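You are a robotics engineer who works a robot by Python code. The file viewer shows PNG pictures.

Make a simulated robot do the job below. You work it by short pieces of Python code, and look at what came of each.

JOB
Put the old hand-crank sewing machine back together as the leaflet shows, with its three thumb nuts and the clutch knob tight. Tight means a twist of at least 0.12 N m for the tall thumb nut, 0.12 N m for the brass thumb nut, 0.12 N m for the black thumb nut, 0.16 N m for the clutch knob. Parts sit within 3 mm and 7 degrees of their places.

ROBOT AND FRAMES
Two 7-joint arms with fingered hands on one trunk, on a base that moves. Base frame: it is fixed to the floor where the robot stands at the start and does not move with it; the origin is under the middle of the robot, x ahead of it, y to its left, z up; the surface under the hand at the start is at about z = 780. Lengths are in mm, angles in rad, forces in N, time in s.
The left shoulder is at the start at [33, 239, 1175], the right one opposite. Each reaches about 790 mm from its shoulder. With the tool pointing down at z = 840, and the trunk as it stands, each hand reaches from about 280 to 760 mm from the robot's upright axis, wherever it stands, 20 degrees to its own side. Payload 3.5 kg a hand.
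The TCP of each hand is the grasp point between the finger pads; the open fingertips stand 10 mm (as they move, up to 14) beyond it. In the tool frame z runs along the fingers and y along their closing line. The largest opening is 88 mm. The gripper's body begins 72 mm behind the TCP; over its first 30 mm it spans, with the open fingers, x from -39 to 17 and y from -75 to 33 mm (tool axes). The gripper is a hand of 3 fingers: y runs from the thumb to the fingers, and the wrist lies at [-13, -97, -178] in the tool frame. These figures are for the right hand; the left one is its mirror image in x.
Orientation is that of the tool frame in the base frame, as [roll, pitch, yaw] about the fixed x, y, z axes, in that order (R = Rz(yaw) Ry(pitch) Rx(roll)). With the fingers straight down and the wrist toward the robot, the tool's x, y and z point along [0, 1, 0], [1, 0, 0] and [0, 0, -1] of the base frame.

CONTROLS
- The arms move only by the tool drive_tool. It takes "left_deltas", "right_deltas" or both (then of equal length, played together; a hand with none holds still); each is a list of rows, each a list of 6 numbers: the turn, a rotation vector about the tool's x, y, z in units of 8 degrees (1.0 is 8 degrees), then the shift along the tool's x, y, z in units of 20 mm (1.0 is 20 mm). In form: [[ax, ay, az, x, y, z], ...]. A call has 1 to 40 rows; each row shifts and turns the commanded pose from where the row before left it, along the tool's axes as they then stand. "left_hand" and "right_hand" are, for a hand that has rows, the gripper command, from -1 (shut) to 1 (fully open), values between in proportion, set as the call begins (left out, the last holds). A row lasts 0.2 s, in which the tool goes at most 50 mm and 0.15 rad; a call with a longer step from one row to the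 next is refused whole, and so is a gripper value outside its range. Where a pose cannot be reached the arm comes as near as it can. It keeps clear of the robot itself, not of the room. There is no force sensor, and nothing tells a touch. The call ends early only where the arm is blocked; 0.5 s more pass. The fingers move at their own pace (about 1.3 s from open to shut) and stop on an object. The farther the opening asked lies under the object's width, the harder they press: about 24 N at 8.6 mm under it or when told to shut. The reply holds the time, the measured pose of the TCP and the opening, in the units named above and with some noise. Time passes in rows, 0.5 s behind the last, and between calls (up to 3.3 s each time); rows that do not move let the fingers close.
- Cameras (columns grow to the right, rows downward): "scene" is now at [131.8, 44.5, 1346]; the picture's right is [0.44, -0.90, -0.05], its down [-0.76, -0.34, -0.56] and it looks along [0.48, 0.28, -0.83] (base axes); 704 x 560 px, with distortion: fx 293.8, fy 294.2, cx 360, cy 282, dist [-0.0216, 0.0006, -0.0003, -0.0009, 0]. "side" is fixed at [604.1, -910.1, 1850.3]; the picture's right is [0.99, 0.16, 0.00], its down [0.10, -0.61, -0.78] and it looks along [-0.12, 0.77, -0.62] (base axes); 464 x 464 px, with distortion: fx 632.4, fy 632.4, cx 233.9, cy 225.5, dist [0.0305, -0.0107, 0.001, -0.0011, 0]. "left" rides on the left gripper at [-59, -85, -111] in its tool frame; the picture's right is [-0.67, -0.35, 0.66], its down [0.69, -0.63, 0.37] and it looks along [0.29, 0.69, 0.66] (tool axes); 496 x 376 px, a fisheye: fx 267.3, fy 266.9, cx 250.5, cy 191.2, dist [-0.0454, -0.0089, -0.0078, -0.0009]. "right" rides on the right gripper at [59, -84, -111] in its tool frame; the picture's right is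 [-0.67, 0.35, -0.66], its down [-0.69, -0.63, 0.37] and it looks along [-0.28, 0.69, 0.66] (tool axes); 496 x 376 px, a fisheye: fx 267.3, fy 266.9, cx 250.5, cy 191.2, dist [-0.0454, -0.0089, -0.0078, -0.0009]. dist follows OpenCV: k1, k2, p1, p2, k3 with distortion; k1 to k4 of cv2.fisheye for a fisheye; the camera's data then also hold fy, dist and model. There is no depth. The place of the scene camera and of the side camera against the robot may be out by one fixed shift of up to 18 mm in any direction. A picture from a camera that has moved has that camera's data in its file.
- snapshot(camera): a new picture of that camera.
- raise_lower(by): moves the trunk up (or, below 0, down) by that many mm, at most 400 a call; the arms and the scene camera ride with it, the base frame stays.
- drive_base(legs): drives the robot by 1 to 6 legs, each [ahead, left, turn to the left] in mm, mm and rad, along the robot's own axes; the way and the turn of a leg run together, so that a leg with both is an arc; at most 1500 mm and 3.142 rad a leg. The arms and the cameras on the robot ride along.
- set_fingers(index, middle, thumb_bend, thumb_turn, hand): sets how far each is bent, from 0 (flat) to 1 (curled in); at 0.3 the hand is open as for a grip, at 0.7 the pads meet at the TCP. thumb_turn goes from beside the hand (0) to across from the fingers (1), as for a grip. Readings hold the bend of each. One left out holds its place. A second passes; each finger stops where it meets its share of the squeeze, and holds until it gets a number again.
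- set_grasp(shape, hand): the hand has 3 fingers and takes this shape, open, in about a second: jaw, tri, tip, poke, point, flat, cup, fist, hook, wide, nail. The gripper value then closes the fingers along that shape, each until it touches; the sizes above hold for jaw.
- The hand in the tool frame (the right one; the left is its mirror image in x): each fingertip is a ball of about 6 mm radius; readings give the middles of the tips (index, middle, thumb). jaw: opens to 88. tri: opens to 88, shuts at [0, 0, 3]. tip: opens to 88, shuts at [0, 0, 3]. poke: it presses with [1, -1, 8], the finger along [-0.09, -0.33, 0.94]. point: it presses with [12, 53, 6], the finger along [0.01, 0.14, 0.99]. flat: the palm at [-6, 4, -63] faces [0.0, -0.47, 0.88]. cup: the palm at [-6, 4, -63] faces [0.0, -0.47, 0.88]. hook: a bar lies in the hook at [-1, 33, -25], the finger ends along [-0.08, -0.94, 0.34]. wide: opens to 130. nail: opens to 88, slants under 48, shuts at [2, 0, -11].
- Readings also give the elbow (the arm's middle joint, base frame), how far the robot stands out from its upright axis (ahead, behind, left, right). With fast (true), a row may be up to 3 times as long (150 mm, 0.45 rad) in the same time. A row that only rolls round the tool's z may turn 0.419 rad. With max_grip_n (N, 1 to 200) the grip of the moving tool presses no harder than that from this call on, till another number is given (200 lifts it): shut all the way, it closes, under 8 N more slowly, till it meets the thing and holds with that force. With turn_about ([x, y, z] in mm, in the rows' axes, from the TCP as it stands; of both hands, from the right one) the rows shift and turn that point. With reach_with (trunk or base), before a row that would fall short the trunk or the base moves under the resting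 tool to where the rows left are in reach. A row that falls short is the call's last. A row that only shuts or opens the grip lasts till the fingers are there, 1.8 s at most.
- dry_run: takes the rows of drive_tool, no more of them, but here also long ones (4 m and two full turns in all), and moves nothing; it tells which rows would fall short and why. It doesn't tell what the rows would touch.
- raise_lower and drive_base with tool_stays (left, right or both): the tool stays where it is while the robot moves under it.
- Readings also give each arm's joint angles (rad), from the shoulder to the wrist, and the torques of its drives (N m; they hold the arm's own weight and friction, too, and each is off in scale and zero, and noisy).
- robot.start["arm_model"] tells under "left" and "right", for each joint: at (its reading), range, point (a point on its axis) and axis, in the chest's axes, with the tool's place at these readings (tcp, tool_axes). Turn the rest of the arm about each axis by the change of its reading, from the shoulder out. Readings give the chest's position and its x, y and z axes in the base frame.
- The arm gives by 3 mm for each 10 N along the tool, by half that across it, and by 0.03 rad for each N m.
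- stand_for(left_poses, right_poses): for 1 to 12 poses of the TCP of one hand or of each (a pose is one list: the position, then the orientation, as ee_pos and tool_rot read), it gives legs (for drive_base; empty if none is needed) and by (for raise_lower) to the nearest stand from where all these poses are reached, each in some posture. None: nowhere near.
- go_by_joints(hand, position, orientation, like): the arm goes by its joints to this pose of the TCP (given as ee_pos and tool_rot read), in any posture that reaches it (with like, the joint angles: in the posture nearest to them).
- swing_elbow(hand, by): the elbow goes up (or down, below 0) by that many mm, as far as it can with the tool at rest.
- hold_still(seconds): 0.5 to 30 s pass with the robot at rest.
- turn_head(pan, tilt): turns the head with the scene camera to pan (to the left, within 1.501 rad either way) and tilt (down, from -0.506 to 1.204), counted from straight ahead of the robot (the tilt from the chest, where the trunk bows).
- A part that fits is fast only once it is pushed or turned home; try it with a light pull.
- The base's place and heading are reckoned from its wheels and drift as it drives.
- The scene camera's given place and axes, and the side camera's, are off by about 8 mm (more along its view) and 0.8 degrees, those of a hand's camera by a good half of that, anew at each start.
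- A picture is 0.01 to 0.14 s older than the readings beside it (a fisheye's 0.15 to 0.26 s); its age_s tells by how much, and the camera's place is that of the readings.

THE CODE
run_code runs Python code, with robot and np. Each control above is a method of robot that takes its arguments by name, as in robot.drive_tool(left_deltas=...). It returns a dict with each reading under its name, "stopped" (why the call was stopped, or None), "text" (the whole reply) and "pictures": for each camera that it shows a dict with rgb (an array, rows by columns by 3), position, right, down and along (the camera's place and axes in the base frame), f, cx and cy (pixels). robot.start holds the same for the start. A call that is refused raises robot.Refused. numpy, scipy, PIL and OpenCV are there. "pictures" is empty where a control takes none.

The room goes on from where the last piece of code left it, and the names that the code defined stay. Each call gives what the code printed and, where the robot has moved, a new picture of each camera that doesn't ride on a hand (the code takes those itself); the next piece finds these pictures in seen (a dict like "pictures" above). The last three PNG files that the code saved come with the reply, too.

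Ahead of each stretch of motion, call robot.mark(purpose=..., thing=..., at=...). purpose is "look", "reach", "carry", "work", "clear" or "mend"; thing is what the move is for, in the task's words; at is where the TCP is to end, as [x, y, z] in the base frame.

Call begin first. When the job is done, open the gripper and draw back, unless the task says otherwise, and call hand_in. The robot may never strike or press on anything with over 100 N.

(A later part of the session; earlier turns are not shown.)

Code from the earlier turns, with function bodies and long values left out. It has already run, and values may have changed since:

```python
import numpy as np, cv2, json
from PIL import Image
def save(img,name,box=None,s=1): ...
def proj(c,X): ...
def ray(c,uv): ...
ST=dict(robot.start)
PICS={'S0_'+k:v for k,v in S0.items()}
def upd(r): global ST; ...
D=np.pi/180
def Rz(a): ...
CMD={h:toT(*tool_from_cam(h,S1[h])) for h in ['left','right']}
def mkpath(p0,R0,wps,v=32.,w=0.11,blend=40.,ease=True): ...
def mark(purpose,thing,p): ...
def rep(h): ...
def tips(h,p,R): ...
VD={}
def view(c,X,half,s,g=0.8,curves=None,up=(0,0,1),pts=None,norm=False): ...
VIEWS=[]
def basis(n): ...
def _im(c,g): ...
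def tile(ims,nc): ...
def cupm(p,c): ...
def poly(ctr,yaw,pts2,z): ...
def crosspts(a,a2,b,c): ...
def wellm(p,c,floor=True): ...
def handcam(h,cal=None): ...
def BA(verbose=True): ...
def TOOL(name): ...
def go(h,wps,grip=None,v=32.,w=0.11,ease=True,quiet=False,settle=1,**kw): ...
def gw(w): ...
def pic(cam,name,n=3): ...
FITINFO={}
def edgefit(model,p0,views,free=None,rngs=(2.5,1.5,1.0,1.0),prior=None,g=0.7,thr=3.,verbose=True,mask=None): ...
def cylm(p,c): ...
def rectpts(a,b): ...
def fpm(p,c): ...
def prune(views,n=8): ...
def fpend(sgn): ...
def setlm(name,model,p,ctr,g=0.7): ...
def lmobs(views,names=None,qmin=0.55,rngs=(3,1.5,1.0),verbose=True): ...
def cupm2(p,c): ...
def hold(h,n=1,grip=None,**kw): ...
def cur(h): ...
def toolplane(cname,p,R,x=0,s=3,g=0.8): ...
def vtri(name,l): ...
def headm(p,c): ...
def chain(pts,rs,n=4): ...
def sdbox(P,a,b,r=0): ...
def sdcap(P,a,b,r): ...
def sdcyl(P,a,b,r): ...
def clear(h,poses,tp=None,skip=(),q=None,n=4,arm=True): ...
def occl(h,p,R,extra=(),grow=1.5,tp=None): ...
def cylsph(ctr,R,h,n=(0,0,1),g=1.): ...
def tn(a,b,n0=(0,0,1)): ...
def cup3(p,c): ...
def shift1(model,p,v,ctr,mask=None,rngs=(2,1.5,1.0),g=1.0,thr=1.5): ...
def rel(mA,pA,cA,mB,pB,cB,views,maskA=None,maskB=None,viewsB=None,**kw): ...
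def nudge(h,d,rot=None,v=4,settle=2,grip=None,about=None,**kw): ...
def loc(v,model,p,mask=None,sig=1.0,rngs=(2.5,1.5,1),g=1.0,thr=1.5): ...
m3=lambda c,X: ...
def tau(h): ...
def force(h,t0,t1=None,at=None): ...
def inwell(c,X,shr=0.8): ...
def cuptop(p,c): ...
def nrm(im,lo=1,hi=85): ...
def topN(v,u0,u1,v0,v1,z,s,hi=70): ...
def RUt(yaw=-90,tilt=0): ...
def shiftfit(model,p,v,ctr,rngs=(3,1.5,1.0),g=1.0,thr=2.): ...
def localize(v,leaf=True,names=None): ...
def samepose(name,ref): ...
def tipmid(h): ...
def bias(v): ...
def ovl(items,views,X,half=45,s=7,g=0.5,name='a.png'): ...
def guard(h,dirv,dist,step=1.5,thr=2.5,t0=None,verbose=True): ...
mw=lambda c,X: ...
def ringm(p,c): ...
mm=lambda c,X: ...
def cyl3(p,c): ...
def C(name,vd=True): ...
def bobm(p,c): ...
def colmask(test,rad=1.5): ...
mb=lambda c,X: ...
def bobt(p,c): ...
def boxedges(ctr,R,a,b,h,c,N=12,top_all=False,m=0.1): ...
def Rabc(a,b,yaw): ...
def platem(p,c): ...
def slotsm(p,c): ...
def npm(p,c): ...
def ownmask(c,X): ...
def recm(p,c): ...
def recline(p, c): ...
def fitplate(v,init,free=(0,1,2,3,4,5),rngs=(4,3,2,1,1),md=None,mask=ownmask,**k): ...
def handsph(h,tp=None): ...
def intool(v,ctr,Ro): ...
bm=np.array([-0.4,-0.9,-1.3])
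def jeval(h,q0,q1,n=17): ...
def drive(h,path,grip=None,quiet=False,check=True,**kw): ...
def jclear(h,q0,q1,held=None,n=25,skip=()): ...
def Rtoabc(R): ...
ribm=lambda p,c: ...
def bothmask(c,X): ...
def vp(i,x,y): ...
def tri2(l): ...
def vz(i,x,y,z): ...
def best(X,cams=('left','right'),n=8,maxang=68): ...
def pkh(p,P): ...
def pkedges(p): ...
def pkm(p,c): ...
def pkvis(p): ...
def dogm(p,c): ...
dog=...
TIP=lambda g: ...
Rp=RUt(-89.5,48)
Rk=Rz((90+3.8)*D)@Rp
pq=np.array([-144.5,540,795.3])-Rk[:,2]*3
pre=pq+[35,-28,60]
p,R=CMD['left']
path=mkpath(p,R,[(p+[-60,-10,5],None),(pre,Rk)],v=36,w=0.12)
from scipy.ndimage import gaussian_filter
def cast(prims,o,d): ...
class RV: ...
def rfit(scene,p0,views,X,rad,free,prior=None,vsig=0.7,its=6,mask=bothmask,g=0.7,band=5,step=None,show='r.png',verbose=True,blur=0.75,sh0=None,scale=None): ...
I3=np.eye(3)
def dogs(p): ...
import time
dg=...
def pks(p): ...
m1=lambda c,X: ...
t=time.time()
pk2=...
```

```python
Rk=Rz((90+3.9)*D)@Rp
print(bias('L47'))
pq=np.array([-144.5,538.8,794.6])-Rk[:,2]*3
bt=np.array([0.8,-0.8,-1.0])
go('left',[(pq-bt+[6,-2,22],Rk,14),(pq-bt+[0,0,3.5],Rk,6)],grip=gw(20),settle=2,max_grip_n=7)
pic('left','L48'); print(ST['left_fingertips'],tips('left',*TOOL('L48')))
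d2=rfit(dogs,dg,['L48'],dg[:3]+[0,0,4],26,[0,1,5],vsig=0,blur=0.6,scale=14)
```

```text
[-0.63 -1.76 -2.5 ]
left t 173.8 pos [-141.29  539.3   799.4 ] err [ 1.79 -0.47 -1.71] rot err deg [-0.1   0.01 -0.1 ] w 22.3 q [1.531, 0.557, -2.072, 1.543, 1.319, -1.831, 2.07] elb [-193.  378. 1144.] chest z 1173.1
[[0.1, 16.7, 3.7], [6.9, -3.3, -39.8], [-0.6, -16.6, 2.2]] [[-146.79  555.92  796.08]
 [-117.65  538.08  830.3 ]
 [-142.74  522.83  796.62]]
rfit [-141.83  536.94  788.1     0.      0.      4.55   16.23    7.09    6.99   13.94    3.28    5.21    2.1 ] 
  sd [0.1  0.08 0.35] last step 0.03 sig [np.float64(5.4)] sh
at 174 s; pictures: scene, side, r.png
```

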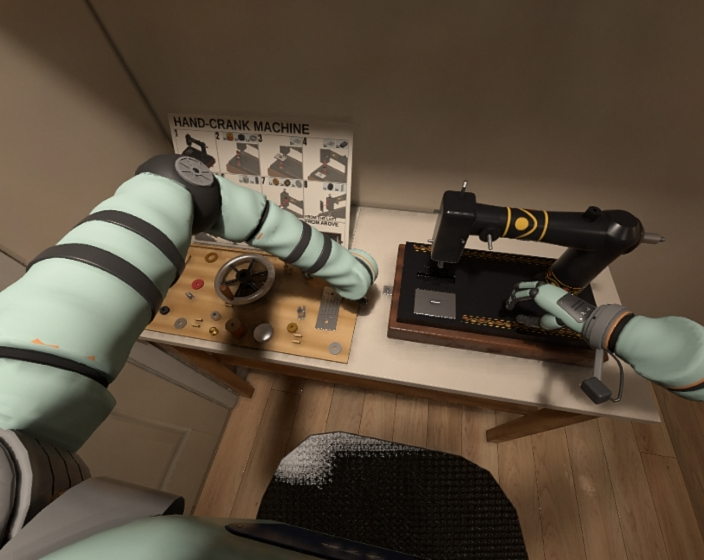

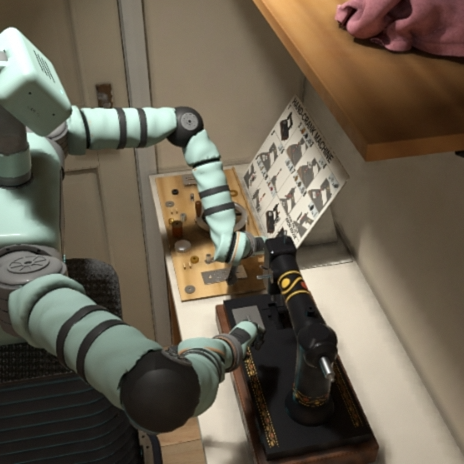

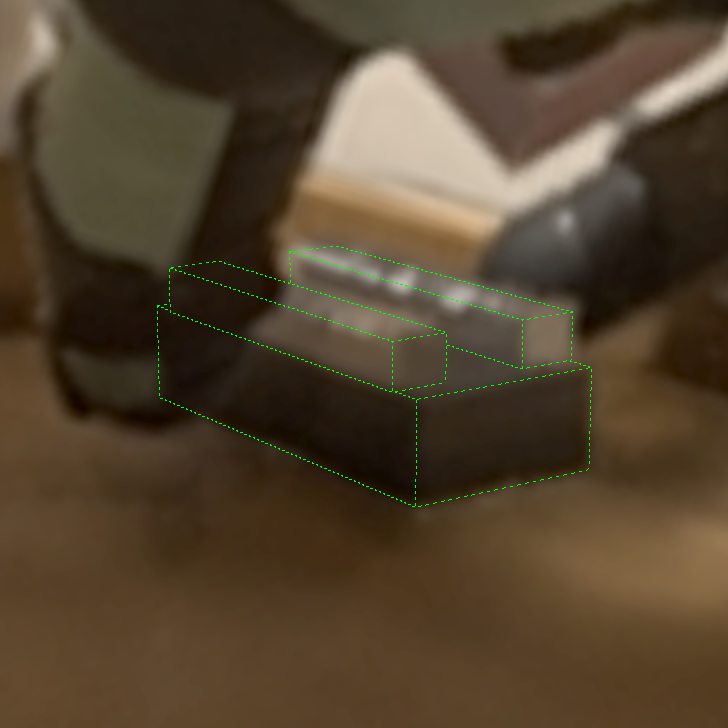

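```python
t0=tau('left')
nudge('left',[-0.3,0,-2.6],v=1.5,settle=1); print(force('left',t0))
hit=guard('left',[0,0,-1],1.0,step=1.0,thr=1.2,t0=t0) if force('left',t0)[2]<1.2 else True
pic('left','L49'); print(ST['left_fingertips'],tips('left',*TOOL('L49')))
d2=rfit(dogs,dg,['L49'],dg[:3]+[0,0,4],26,[0,1,2,5],prior=[1.5,1.5,1.5,1,1,3]+[1]*7,vsig=0,blur=0.6,scale=14)
```

```text
left t 174.6 pos [-143.51  539.06  796.  ] err [-0.13 -0.71 -2.51] rot err deg [-0.1   0.01 -0.1 ] w 22.3 q [1.524, 0.555, -2.073, 1.539, 1.314, -1.829, 2.07] elb [-194.  378. 1143.] chest z 1173.1
[ 0.5  -0.14  0.7 ]
  s 1.0 cmd [-143.38  539.77  797.51] err [-0.47 -0.58 -1.34] F [ 0.28 -0.69  1.53]
[[0.1, 16.7, 3.7], [6.9, -3.3, -39.8], [1.0, -18.4, 2.2]] [[-148.07  555.13  794.01]
 [-118.86  537.36  828.21]
 [-144.87  520.18  795.72]]
rfit [-143.51  538.11  788.64    0.      0.      4.87   16.23    7.09    6.99   13.94    3.28    5.21    2.1 ] 
  sd [0.25 0.21 0.09 0.41] last step 0.46 sig [np.float64(6.1)] sh
at 175 s; pictures: scene, side, r.png
```

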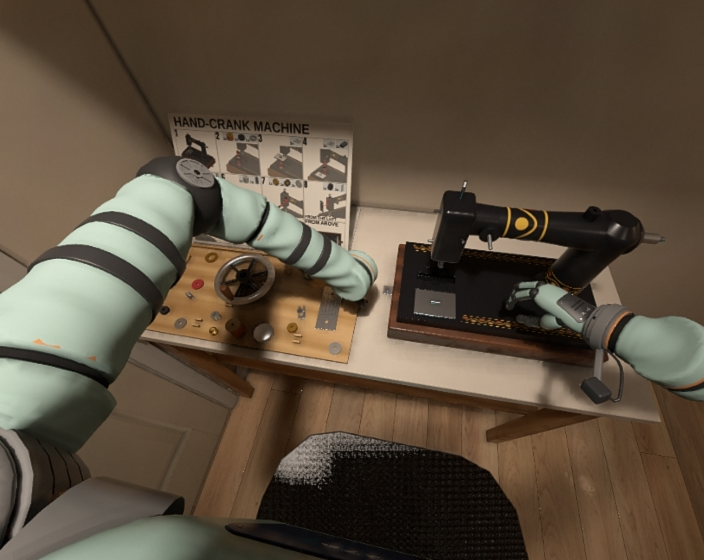

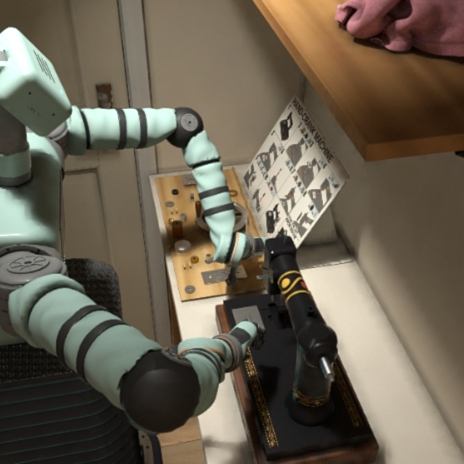

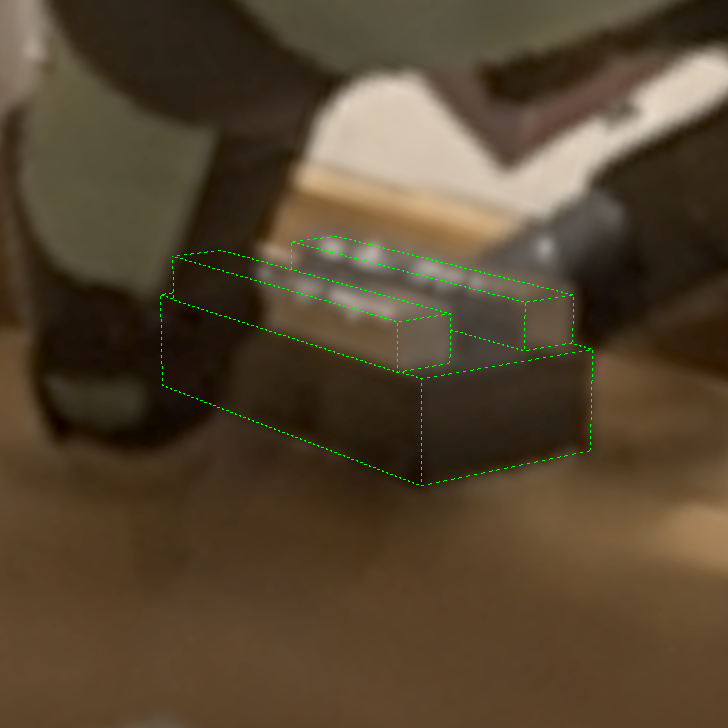

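```python
nudge('left',[1.8,0.2,0.5],v=2,settle=0,quiet=True)
hold('left',4,grip=-1,max_grip_n=7)
print(ST['left_fingertips'],force('left',t0))
p,R=CMD['left']; mark('carry','feed dog',[144.4,519.5,853])
go('left',[(p+[0,0,6],None,3),(p+[2,-4,24],None,8)],settle=1,ease=False)
pic('left','L50'); print(ST['left_fingertips'],tips('left',*TOOL('L50')))
d0=d2.copy(); d0[:3]+=[2,-4,24]
d3=rfit(dogs,d0,['L50'],d0[:3]+[0,0,4],26,[0,1,2,3,4,5],prior=[1.5,1.5,1.5,5,5,3]+[1]*7,vsig=0,blur=0.6,scale=14,its=8)
```

```text
left t 176.8 pos [-142.81  540.94  797.  ] err [-1.23  0.97 -1.01] rot err deg [-0.1   0.01 -0.1 ] w 11.8 q [1.524, 0.552, -2.072, 1.531, 1.314, -1.826, 2.065] elb [-191.  380. 1140.] chest z 1173.1
[[0.3, 12.6, 3.5], [7.1, -3.4, -44.7], [0.0, -12.2, 2.5]] [ 0.87 -0.64  2.23]
left t 178.2 pos [-139.08  534.63  821.2 ] err [ 0.49 -1.34 -0.81] rot err deg [-0.09 -0.11 -0.21] w 11.8 q [1.59, 0.583, -2.079, 1.623, 1.374, -1.868, 2.101] elb [-195.  379. 1162.] chest z 1172.8
[[0.3, 12.6, 3.5], [7.2, -2.4, -45.0], [0.0, -12.2, 2.5]] [[-142.63  546.35  818.9 ]
 [-110.22  533.81  856.55]
 [-139.86  521.69  819.41]]
rfit [-139.57  533.52  812.81    1.84   -0.91    4.72   16.23    7.09    6.99   13.94    3.28    5.21    2.1 ] 
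  sd [0.22 0.16 0.09 0.32 0.26 0.33] last step 0.15 sig [np.float64(7.6)] sh
at 178 s; pictures: scene, side, r.png
```

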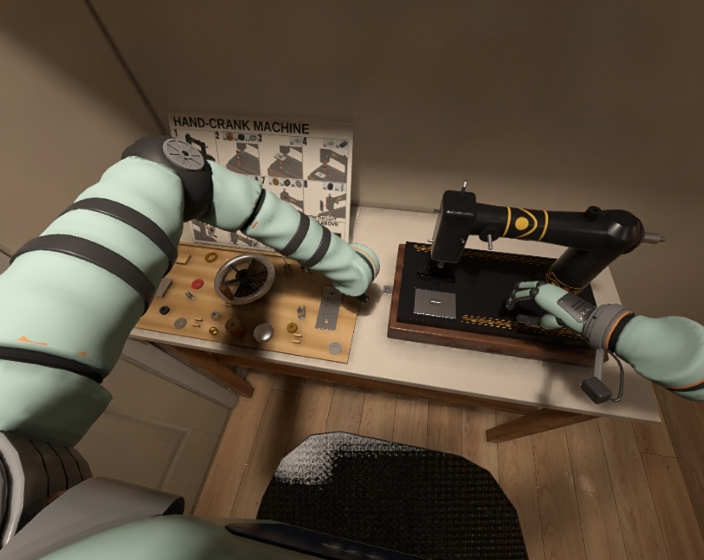

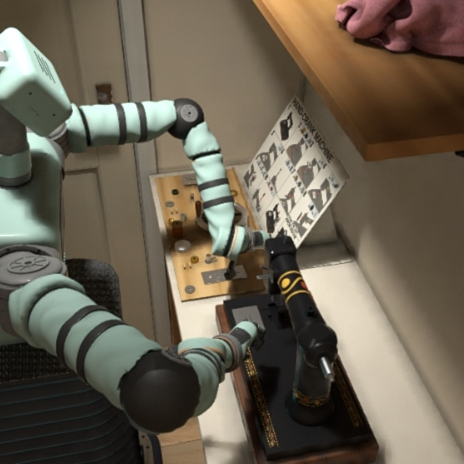

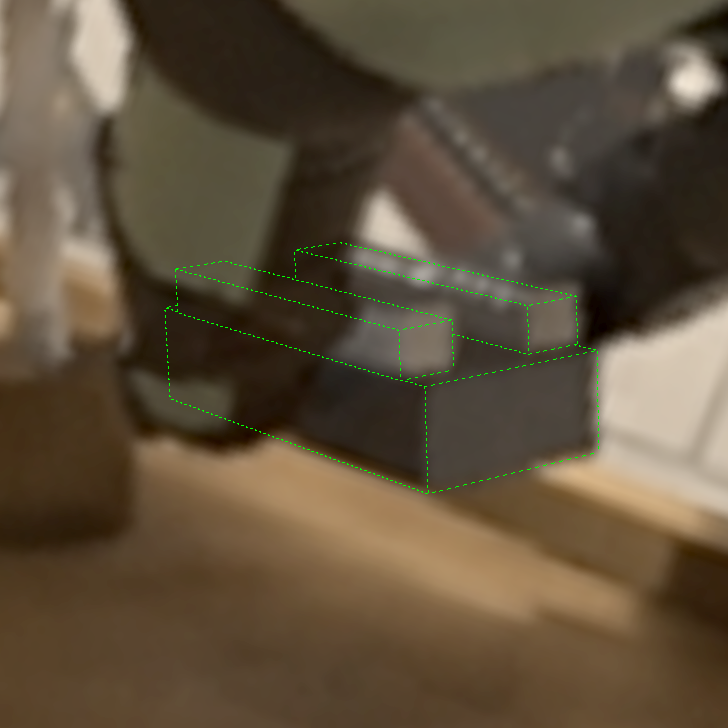

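```python
po,Ro=intool('L50',d3[:3],Rabc(*d3[3:6])); print(po)
Rp2=Rz(-0.4*D)@Rp; print(Rtoabc(Rp2@Ro) if True else '')
pt=np.array([144.4,521.6,857.5])-Rp2@po-bm
p,R=CMD['left']; Rm=Rz(-55*D)@R
path=mkpath(p,R,[(p+[12,-20,45],Rz(-12*D)@R),([0,490,895],Rm),([105,480,890],Rp2),(pt+[0,-22,12],Rp2,16),(pt,Rp2,8)],v=40,w=0.14)
print(len(path)); clear('left',path,n=6)
assert True
```

```text
[-5.66 -0.4   6.04]
[  2.    -0.86 -89.41]
20
clear: [('bed', (5.4, 'index', 19)), ('nbar', (6.6, 'middle', 19)), ('head', (9.3, 'palm', 19)), ('pbar', (16.0, 'thumb', 19)), ('wood', (25.9, 'index', 19)), ('srib', (26.6, 'index', 13))] | IK fail [] q end [ 1.84  0.43 -2.19  1.8   0.05 -0.84  1.5 ] mg 0.35
at 178 s; pictures: none, as the robot has not moved
```

```python
drive('left',path+[path[-1]]*2)
pic('left','L51'); pic('right','R31'); samepose('R31','R4'); print(ST['left_fingertips'])
def held(v,po,Ro,rest):
    p,R=TOOL(v); return np.r_[p+R@po,Rtoabc(R@Ro),rest]
d0=held('L51',po,Ro,dg[6:]); print(d0)
def sceneov(scene,views,X,half,s,g=0.6,name='a.png',raw=True,norm=False):
    ims=[];rw=[]
    for v in views:
        c=C(v); im=view(c,X,half,s,g,norm=norm); rw.append(im.copy()); cc,o,ex,ey,s_=VIEWS[-1]
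        Hh,Ww=im.shape[:2]; U,V=np.meshgrid(np.arange(Ww),np.arange(Hh)); d=o+U.reshape(-1,1)/s_*ex+V.reshape(-1,1)/s_*ey-c['position']; d/=np.linalg.norm(d,axis=1,keepdims=True)
        L2=cast(scene,c['position'],d)[1].reshape(Hh,Ww); e=np.zeros(L2.shape,bool); e[1:]|=L2[1:]!=L2[:-1]; e[:,1:]|=L2[:,1:]!=L2[:,:-1]; e&=((U+V)//3)%2==0
        im[e]=(0,255,0); ims.append(im)
    save(tile(ims+(rw if raw else []),len(views)),name)
sceneov(pks(pk2)+dogs(d0),['L51','R31'],[144.4,521.6,856],(44,28),9,norm=99)
```

```text
left t 182.8 pos [145.57 521.24 866.  ] err [ 0.37 -0.56 -1.04] rot err deg [-0.16  0.25 -0.11] w 11.7 q [1.838, 0.419, -2.197, 1.801, 0.065, -0.846, 1.501] elb [-129.  386. 1226.] chest z 1174.9
[[-0.3, 13.0, 3.3], [7.5, -2.7, -46.2], [0.4, -12.0, 2.1]]
[145.68 521.74 856.85   1.83  -0.98 -89.46  16.23   7.09   6.99  13.94   3.28   5.21   2.1 ]
at 183 s; pictures: scene, side, a.png
```

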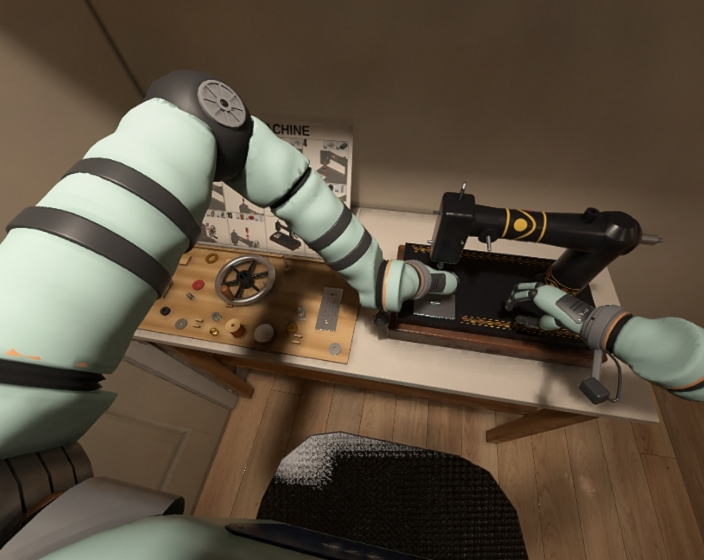

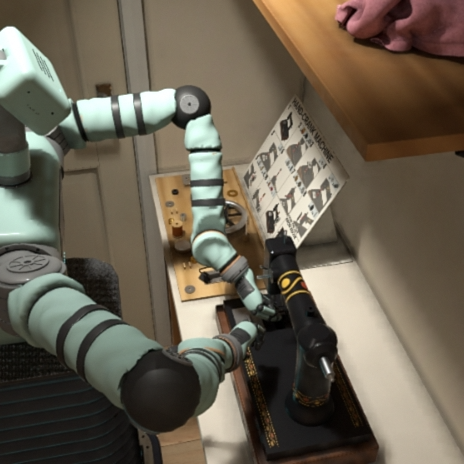

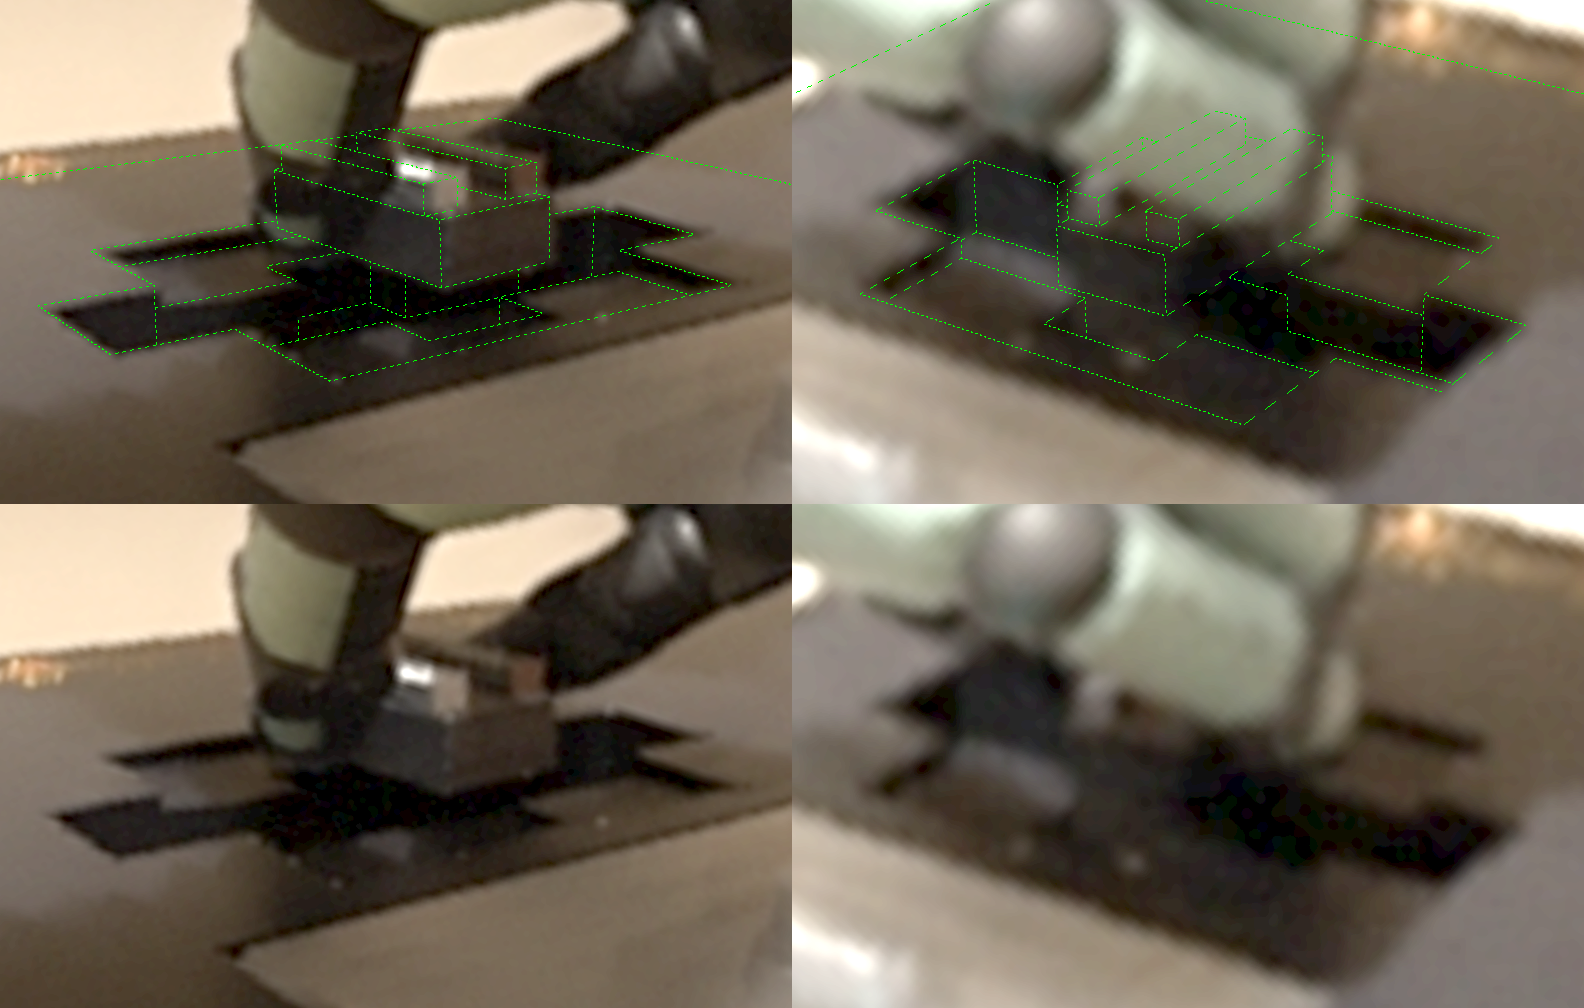

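```python
def pks(p):
    cu,cv_,z,yaw,a,b,d1,sa,sb,pa,pb,d2=p[:12]; R=Rz(yaw*D); o=np.array([cu,cv_,z]); P=[]
    def bx(x0,x1,y0,y1,top,nm):
        for sx in((1,-1) if x0>0 else (0,)):
            for sy in((1,-1) if y0>0 else (0,)): P.append(('b',o+R@np.array([sx*(x0+x1)/2,sy*(y0+y1)/2,(-top-30)/2]),R,((x1-x0)/2+.001 if sx else x1,(y1-y0)/2+.001 if sy else y1,(30-top)/2),nm))
    bx(0,100,b,100,0,'bed'); bx(a,100,sb,b,0,'bed'); bx(sa,100,0,sb,0,'bed'); bx(pa,a,sb,b,d1,'ledge'); bx(0,pa,pb,b,d1,'ledge')
    P.append(('p',o-[0,0,d2],I3,None,'floor')); return P
def both(p):
    q=pk2.copy(); q[:3]=p[:3]; d=d0.copy(); d[:6]=p[3:9]; return pks(q)+dogs(d)
t=time.time()
b0=np.r_[pk2[:3],d0[:6]]
b1=rfit(both,b0,['L51','R31'],[144.4,521.6,855],40,range(9),prior=[1,1,1,1.5,1.5,1.5,2,3,1.5],vsig=[.8,.2],blur=0.6,g=0.6,mask=m1,its=5,band=4,step=[.35]*6+[1]*3,scale=9)
print(b1[3:6]-b1[:3],time.time()-t)
```

```text
rfit [144.05 521.03 854.82 146.02 522.77 857.97   3.52   2.61 -89.41] 
  sd [0.3  0.33 0.26 0.36 0.42 0.28 0.58 0.58 0.77] last step 1.02 sig [np.float64(10.1), np.float64(7.1)] sh [[-1.0, 0.8, 0.5], [0.1, -0.0, -0.1]]
[1.97 1.74 3.15] 80.7594621181488
at 183 s; pictures: r.png
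```

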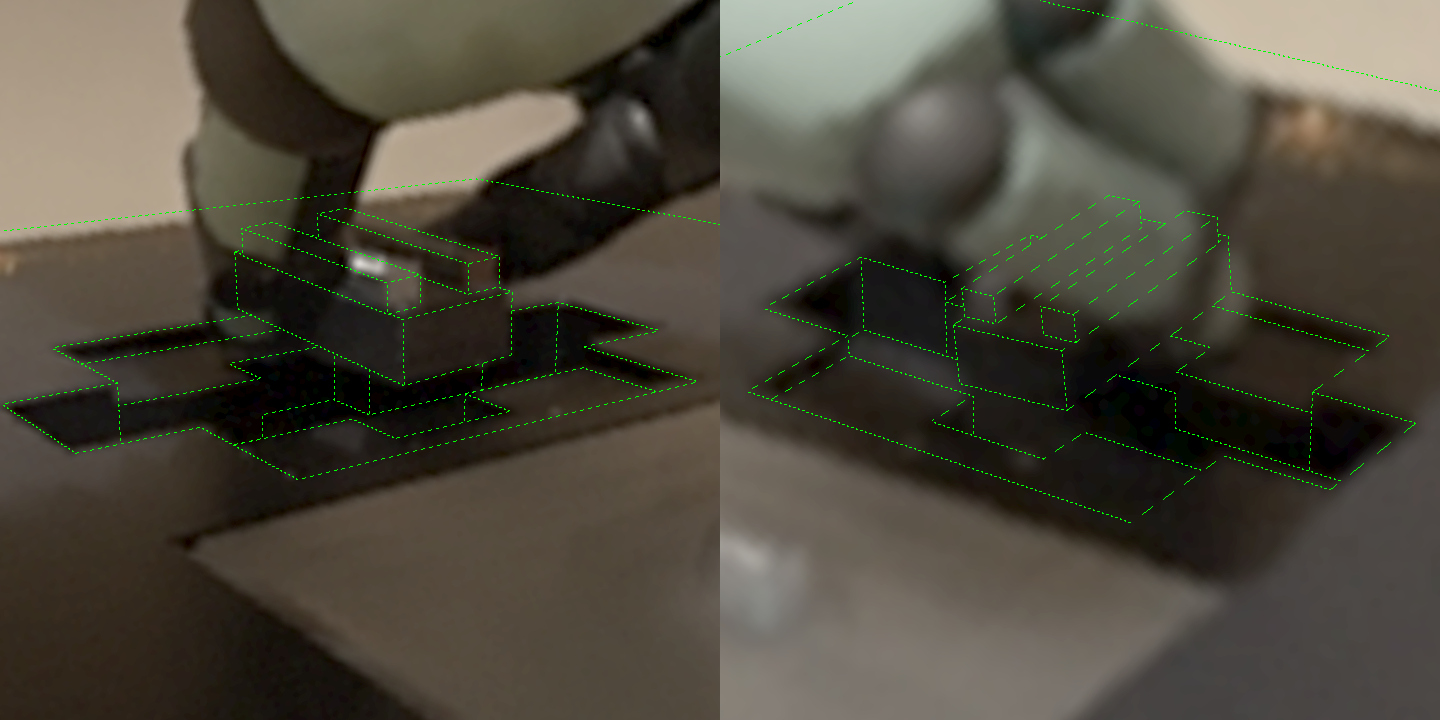

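```python
t0=tau('left')
nudge('left',[-1.6,-0.8,-4.0],rot=[0,2.0,0],about=b1[3:6]-bm,v=2,settle=1); print(force('left',t0))
t0=tau('left')
hit=guard('left',[0,0,-1],6,step=2.0,thr=2.0,t0=t0)
pic('left','L52'); pic('right','R32'); samepose('R32','R4'); print(ST['left_fingertips'],hit)
po2,Ro2=intool('L51',b1[3:6]-FITINFO['sh'][0],Rabc(*b1[6:9])); d0=held('L52',po2,Ro2,dg[6:]); print(d0)
sceneov(pks(pk2)+dogs(d0),['L52','R32'],[144.4,521.6,853],(44,28),9,norm=99)
```

```text
left t 184.2 pos [144.8  520.03 863.9 ] err [ 0.93 -0.97  0.82] rot err deg [-0.01 -0.14 -0.21] w 11.7 q [1.854, 0.4, -2.21, 1.801, 0.101, -0.848, 1.482] elb [-118.  387. 1230.] chest z 1174.9
[ 1.23  0.98 -1.32]
  s 2.0 cmd [143.87 521.   861.08] err [ 1.07 -0.13 -1.1 ] F [-0.2  -0.59  0.6 ]
  s 4.0 cmd [143.87 521.   859.08] err [ 0.17  0.91 -0.77] F [-0.26 -0.57  0.74]
  s 6.0 cmd [143.87 521.   857.08] err [-0.92 -1.29 -0.48] F [-0.09 -0.77  1.44]
[[-0.3, 13.0, 3.3], [6.7, -3.2, -45.2], [1.3, -10.1, 1.4]] False
[142.86 520.97 849.04   1.84   2.66 -89.41  16.23   7.09   6.99  13.94   3.28   5.21   2.1 ]
at 186 s; pictures: scene, side, a.png
```

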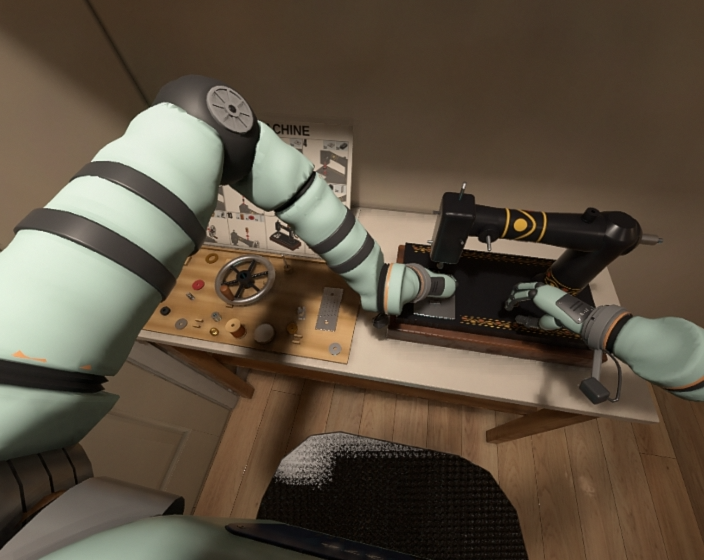

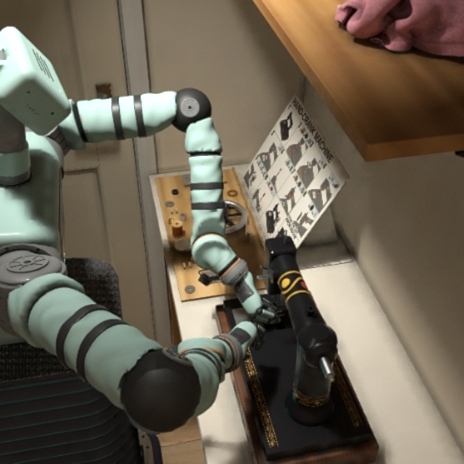

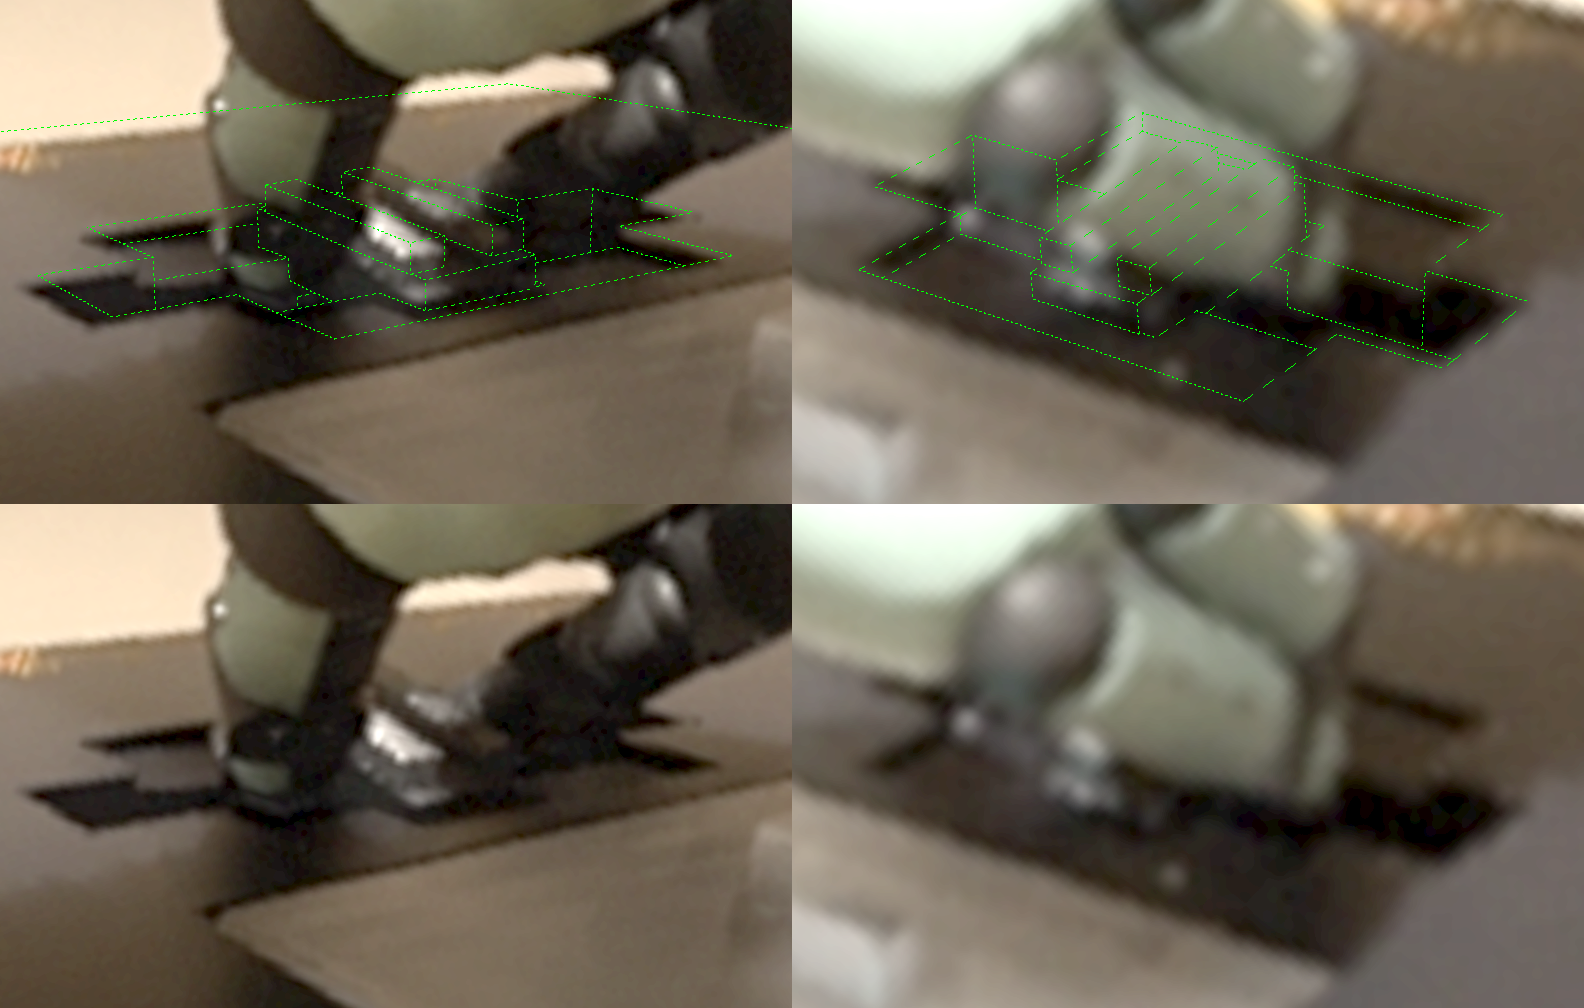

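```python
nudge('left',[0.2,-2.0,0],v=1.0,settle=2); print(force('left',t0))
pic('left','L53'); pic('right','R33'); samepose('R33','R4'); print(ST['left_fingertips'])
d0=held('L53',po2,Ro2,dg[6:]); print(d0)
sceneov(pks(pk2)+dogs(d0),['L53','R33'],[144.4,521.6,853],(36,22),11,norm=99)
```

```text
left t 187.0 pos [144.16 519.74 856.1 ] err [ 0.08  0.74 -0.98] rot err deg [ 0.04 -0.25 -0.16] w 11.7 q [1.829, 0.394, -2.21, 1.785, 0.089, -0.852, 1.478] elb [-121.  386. 1221.] chest z 1174.9
[ 1.38  2.19 -0.03]
[[-0.3, 13.0, 3.3], [6.7, -3.2, -45.2], [1.0, -11.2, 3.7]]
[144.92 520.91 846.79   1.76   2.69 -89.46  16.23   7.09   6.99  13.94   3.28   5.21   2.1 ]
at 187 s; pictures: scene, side, a.png
```

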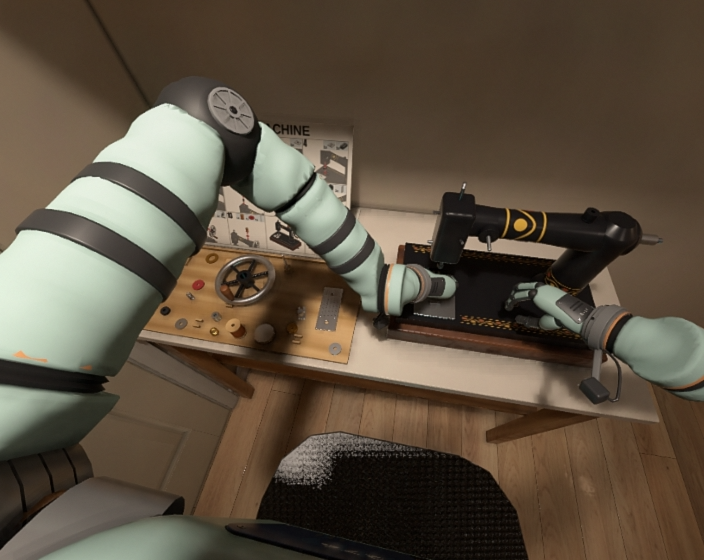

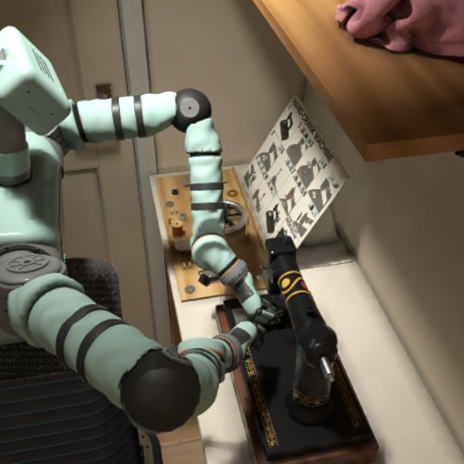

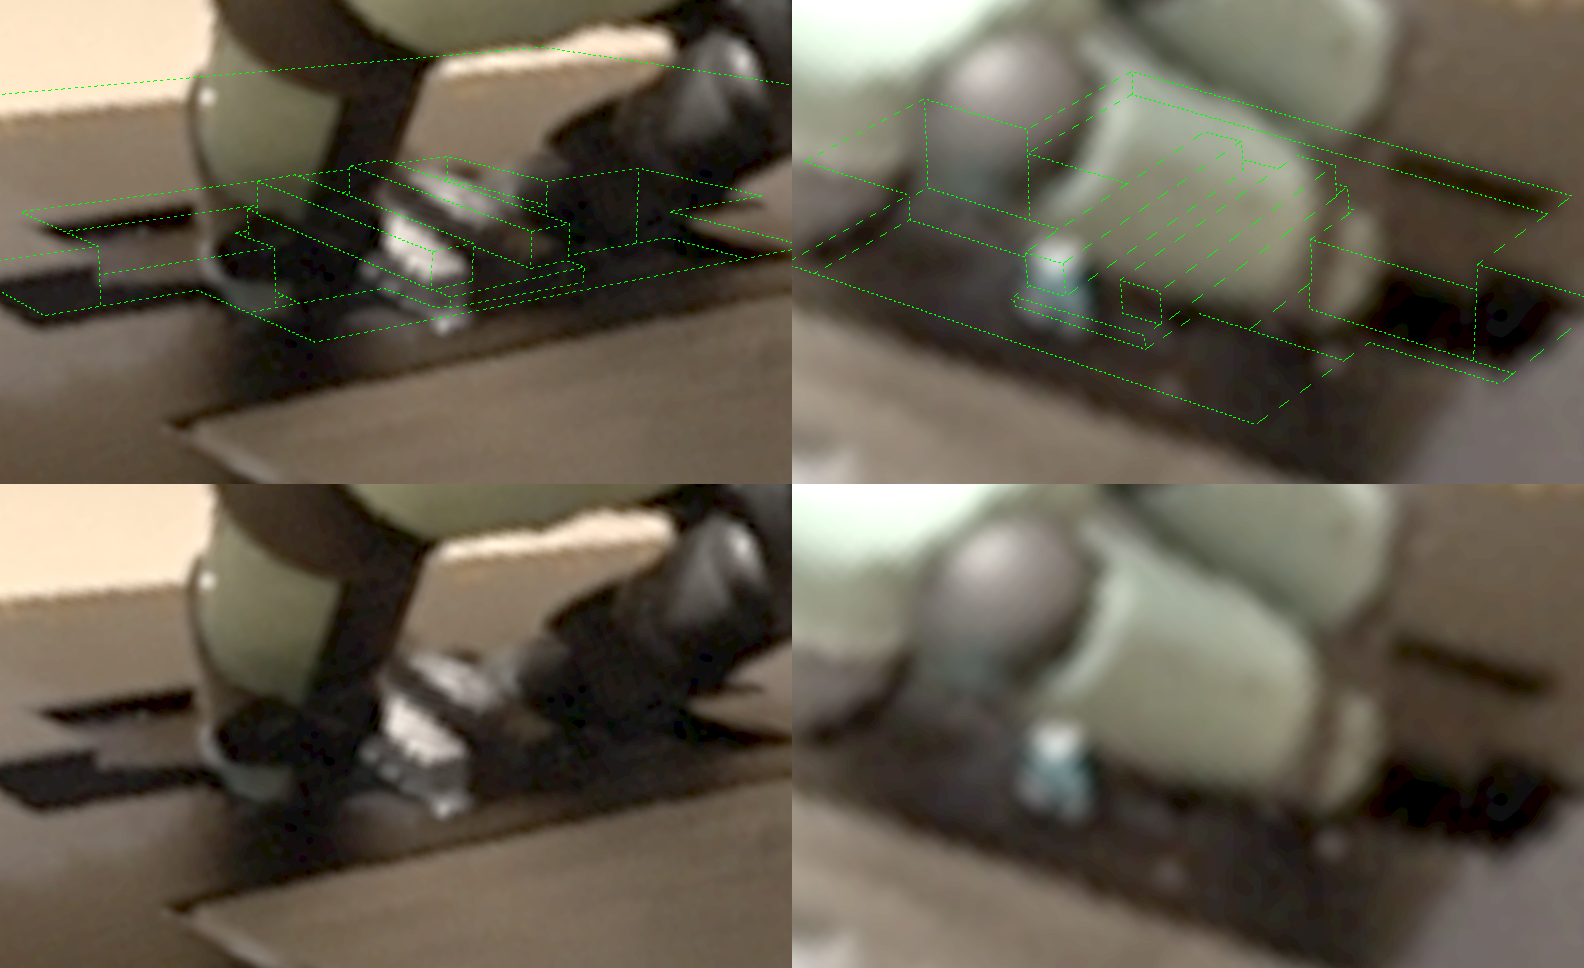

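```python
m2=lambda c,X: (X[:,1]>492)*(X[:,1]<556)*(X[:,0]>95)*occl('left',*TOOL(c['nm']),tp=c['st']['left_fingertips'],grow=-1.)(c,X)
PICS['L53']['nm']='L53'
pa=rfit(pks,pk2,['L53'],[144.4,521.6,853],42,[0,1,2],prior=[1,1,1]+[1]*9,vsig=0,blur=0.6,g=0.6,mask=lambda c,X: m1(c,X)*(abs(X[:,0]-144.4)>16),its=4,band=4,show=None)
VD['L53']=-np.r_[0,0,0,pa[:3]-pk2[:3]]
ims=[]
for pit in (10,14,18):
    d=d0.copy(); d[:6]=[144.4,521.6+1.0*pit/14,844.7+16.2*np.sin(pit*D),0,pit,-89.5]
    sceneov(pks(pk2)+dogs(d),['L53'],[144.4,518,854],(20,14),14,norm=99.7,raw=False); ims.append(np.array(Image.open('a.png')))
ims.append(view('L53',[144.4,518,854],(20,14),14,0.6,norm=99.7))
save(tile(ims,2),'a.png')
```

```text
rfit [144.05 521.47 853.13   0.5   25.21  26.2    2.54  37.97   8.97   7.53  16.48   9.72] 
  sd [0.15 0.25 0.09] last step 0.46 sig [np.float64(11.4)] sh
at 187 s; pictures: a.png
```

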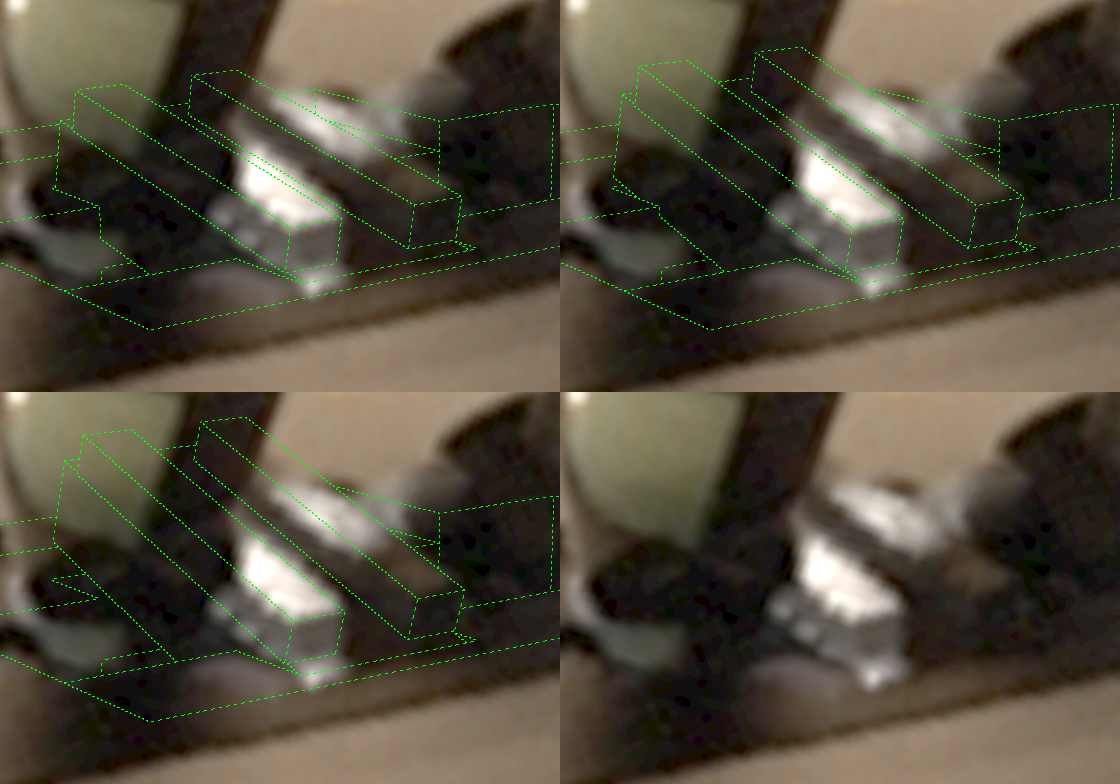

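```python
p,R=CMD['left']
go('left',[(p+[0.2,1.0,1.5],None),(p+[0.4,0.3,4.5],None),(p+[0.4,-1.6,4.5],None),(p+[0.4,-1.6,2.0],None)],v=1.3,ease=False,settle=2); print(force('left',t0))
pic('left','L54'); pic('right','R34'); samepose('R34','R4'); print(ST['left_fingertips'])
save(tile([view(v,[144.4,518,854],(24,16),14,0.6,norm=99.7) for v in ('L53','L54','R33','R34')],2),'a.png')
```

```text
left t 189.1 pos [143.89 515.89 859.8 ] err [-0.58 -1.51  0.72] rot err deg [ 0.04 -0.14 -0.15] w 11.3 q [1.836, 0.4, -2.204, 1.805, 0.103, -0.864, 1.471] elb [-121.  386. 1223.] chest z 1174.9
[ 0.22  3.05 -0.02]
[[-0.3, 13.0, 3.3], [6.7, -3.2, -45.2], [-0.6, -12.2, 2.8]]
at 189 s; pictures: scene, side, a.png
```

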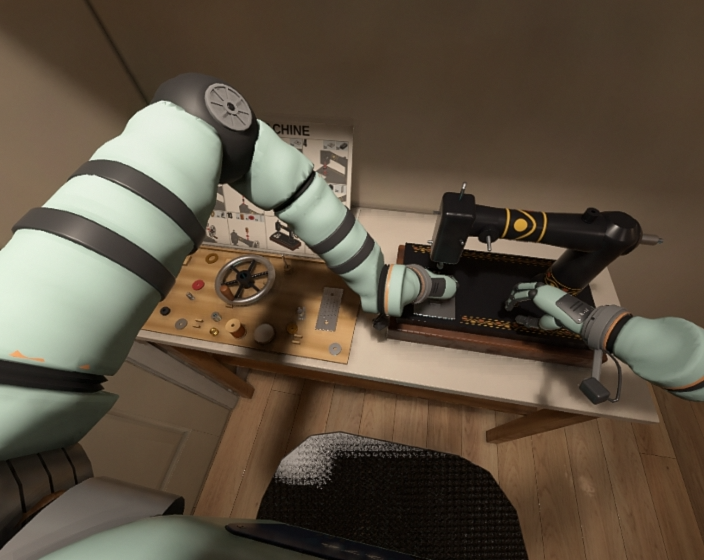

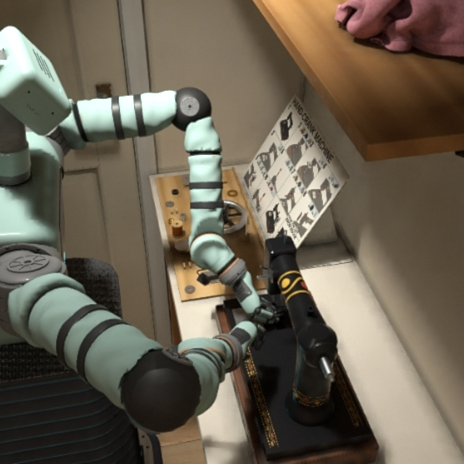

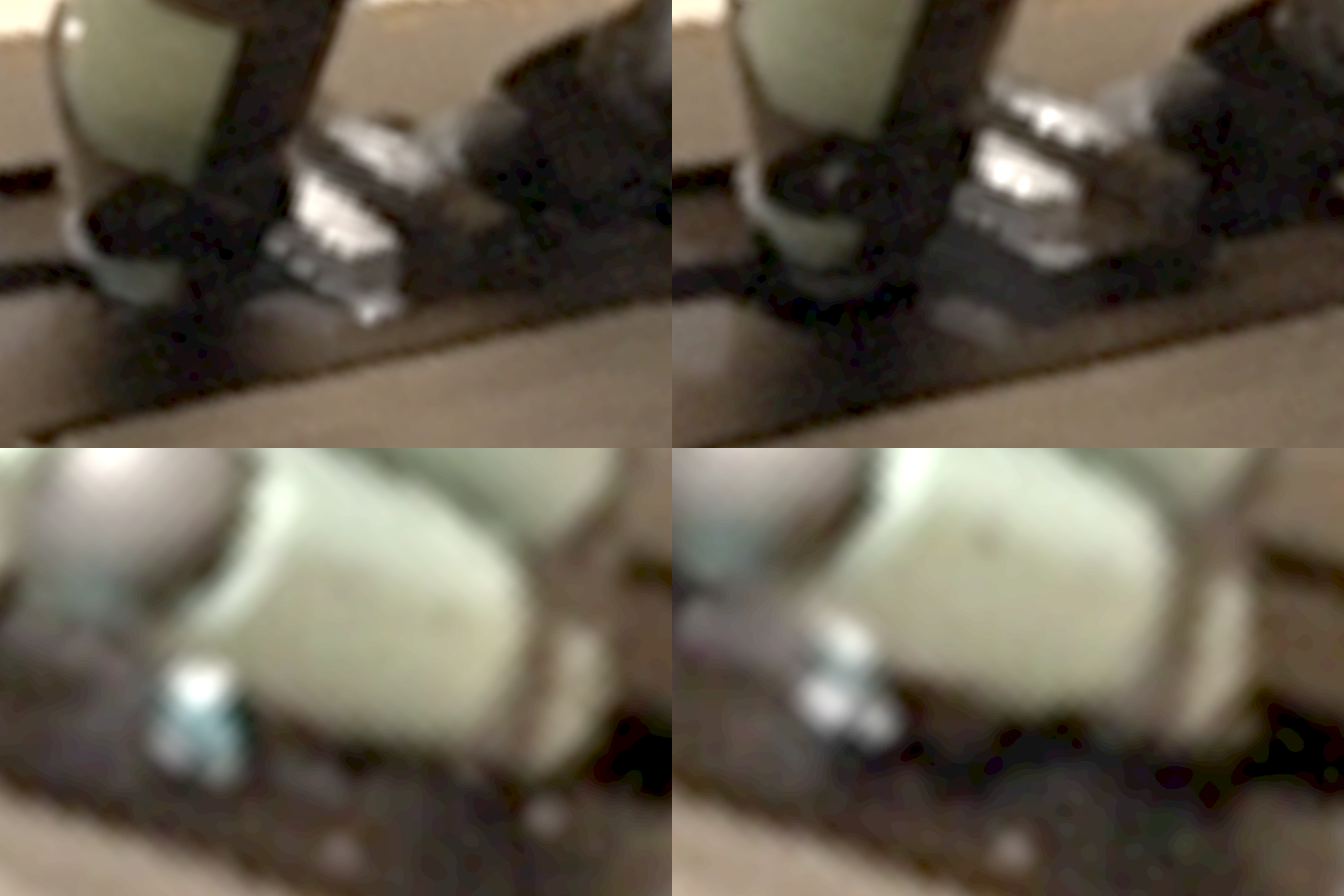

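```python
nudge('left',[0,0.3,-3.2],v=1.1,settle=2); print(force('left',t0))
pic('left','L55'); pic('right','R35'); samepose('R35','R4'); print(ST['left_fingertips'])
save(tile([view(v,[144.4,518,854],(24,16),14,0.6,norm=99.7) for v in ('L53','L55','R33','R35')],2),'a.png')
```

```text
left t 190.6 pos [143.44 518.4  855.7 ] err [-1.03  0.71 -0.18] rot err deg [-0.13 -0.21 -0.18] w 10.8 q [1.847, 0.389, -2.224, 1.798, 0.091, -0.864, 1.504] elb [-119.  384. 1222.] chest z 1174.4
[ 1.89  3.7  -0.46]
[[-1.6, 13.5, 3.9], [7.3, -3.2, -46.0], [-0.1, -11.1, 1.5]]
at 191 s; pictures: scene, side, a.png
```

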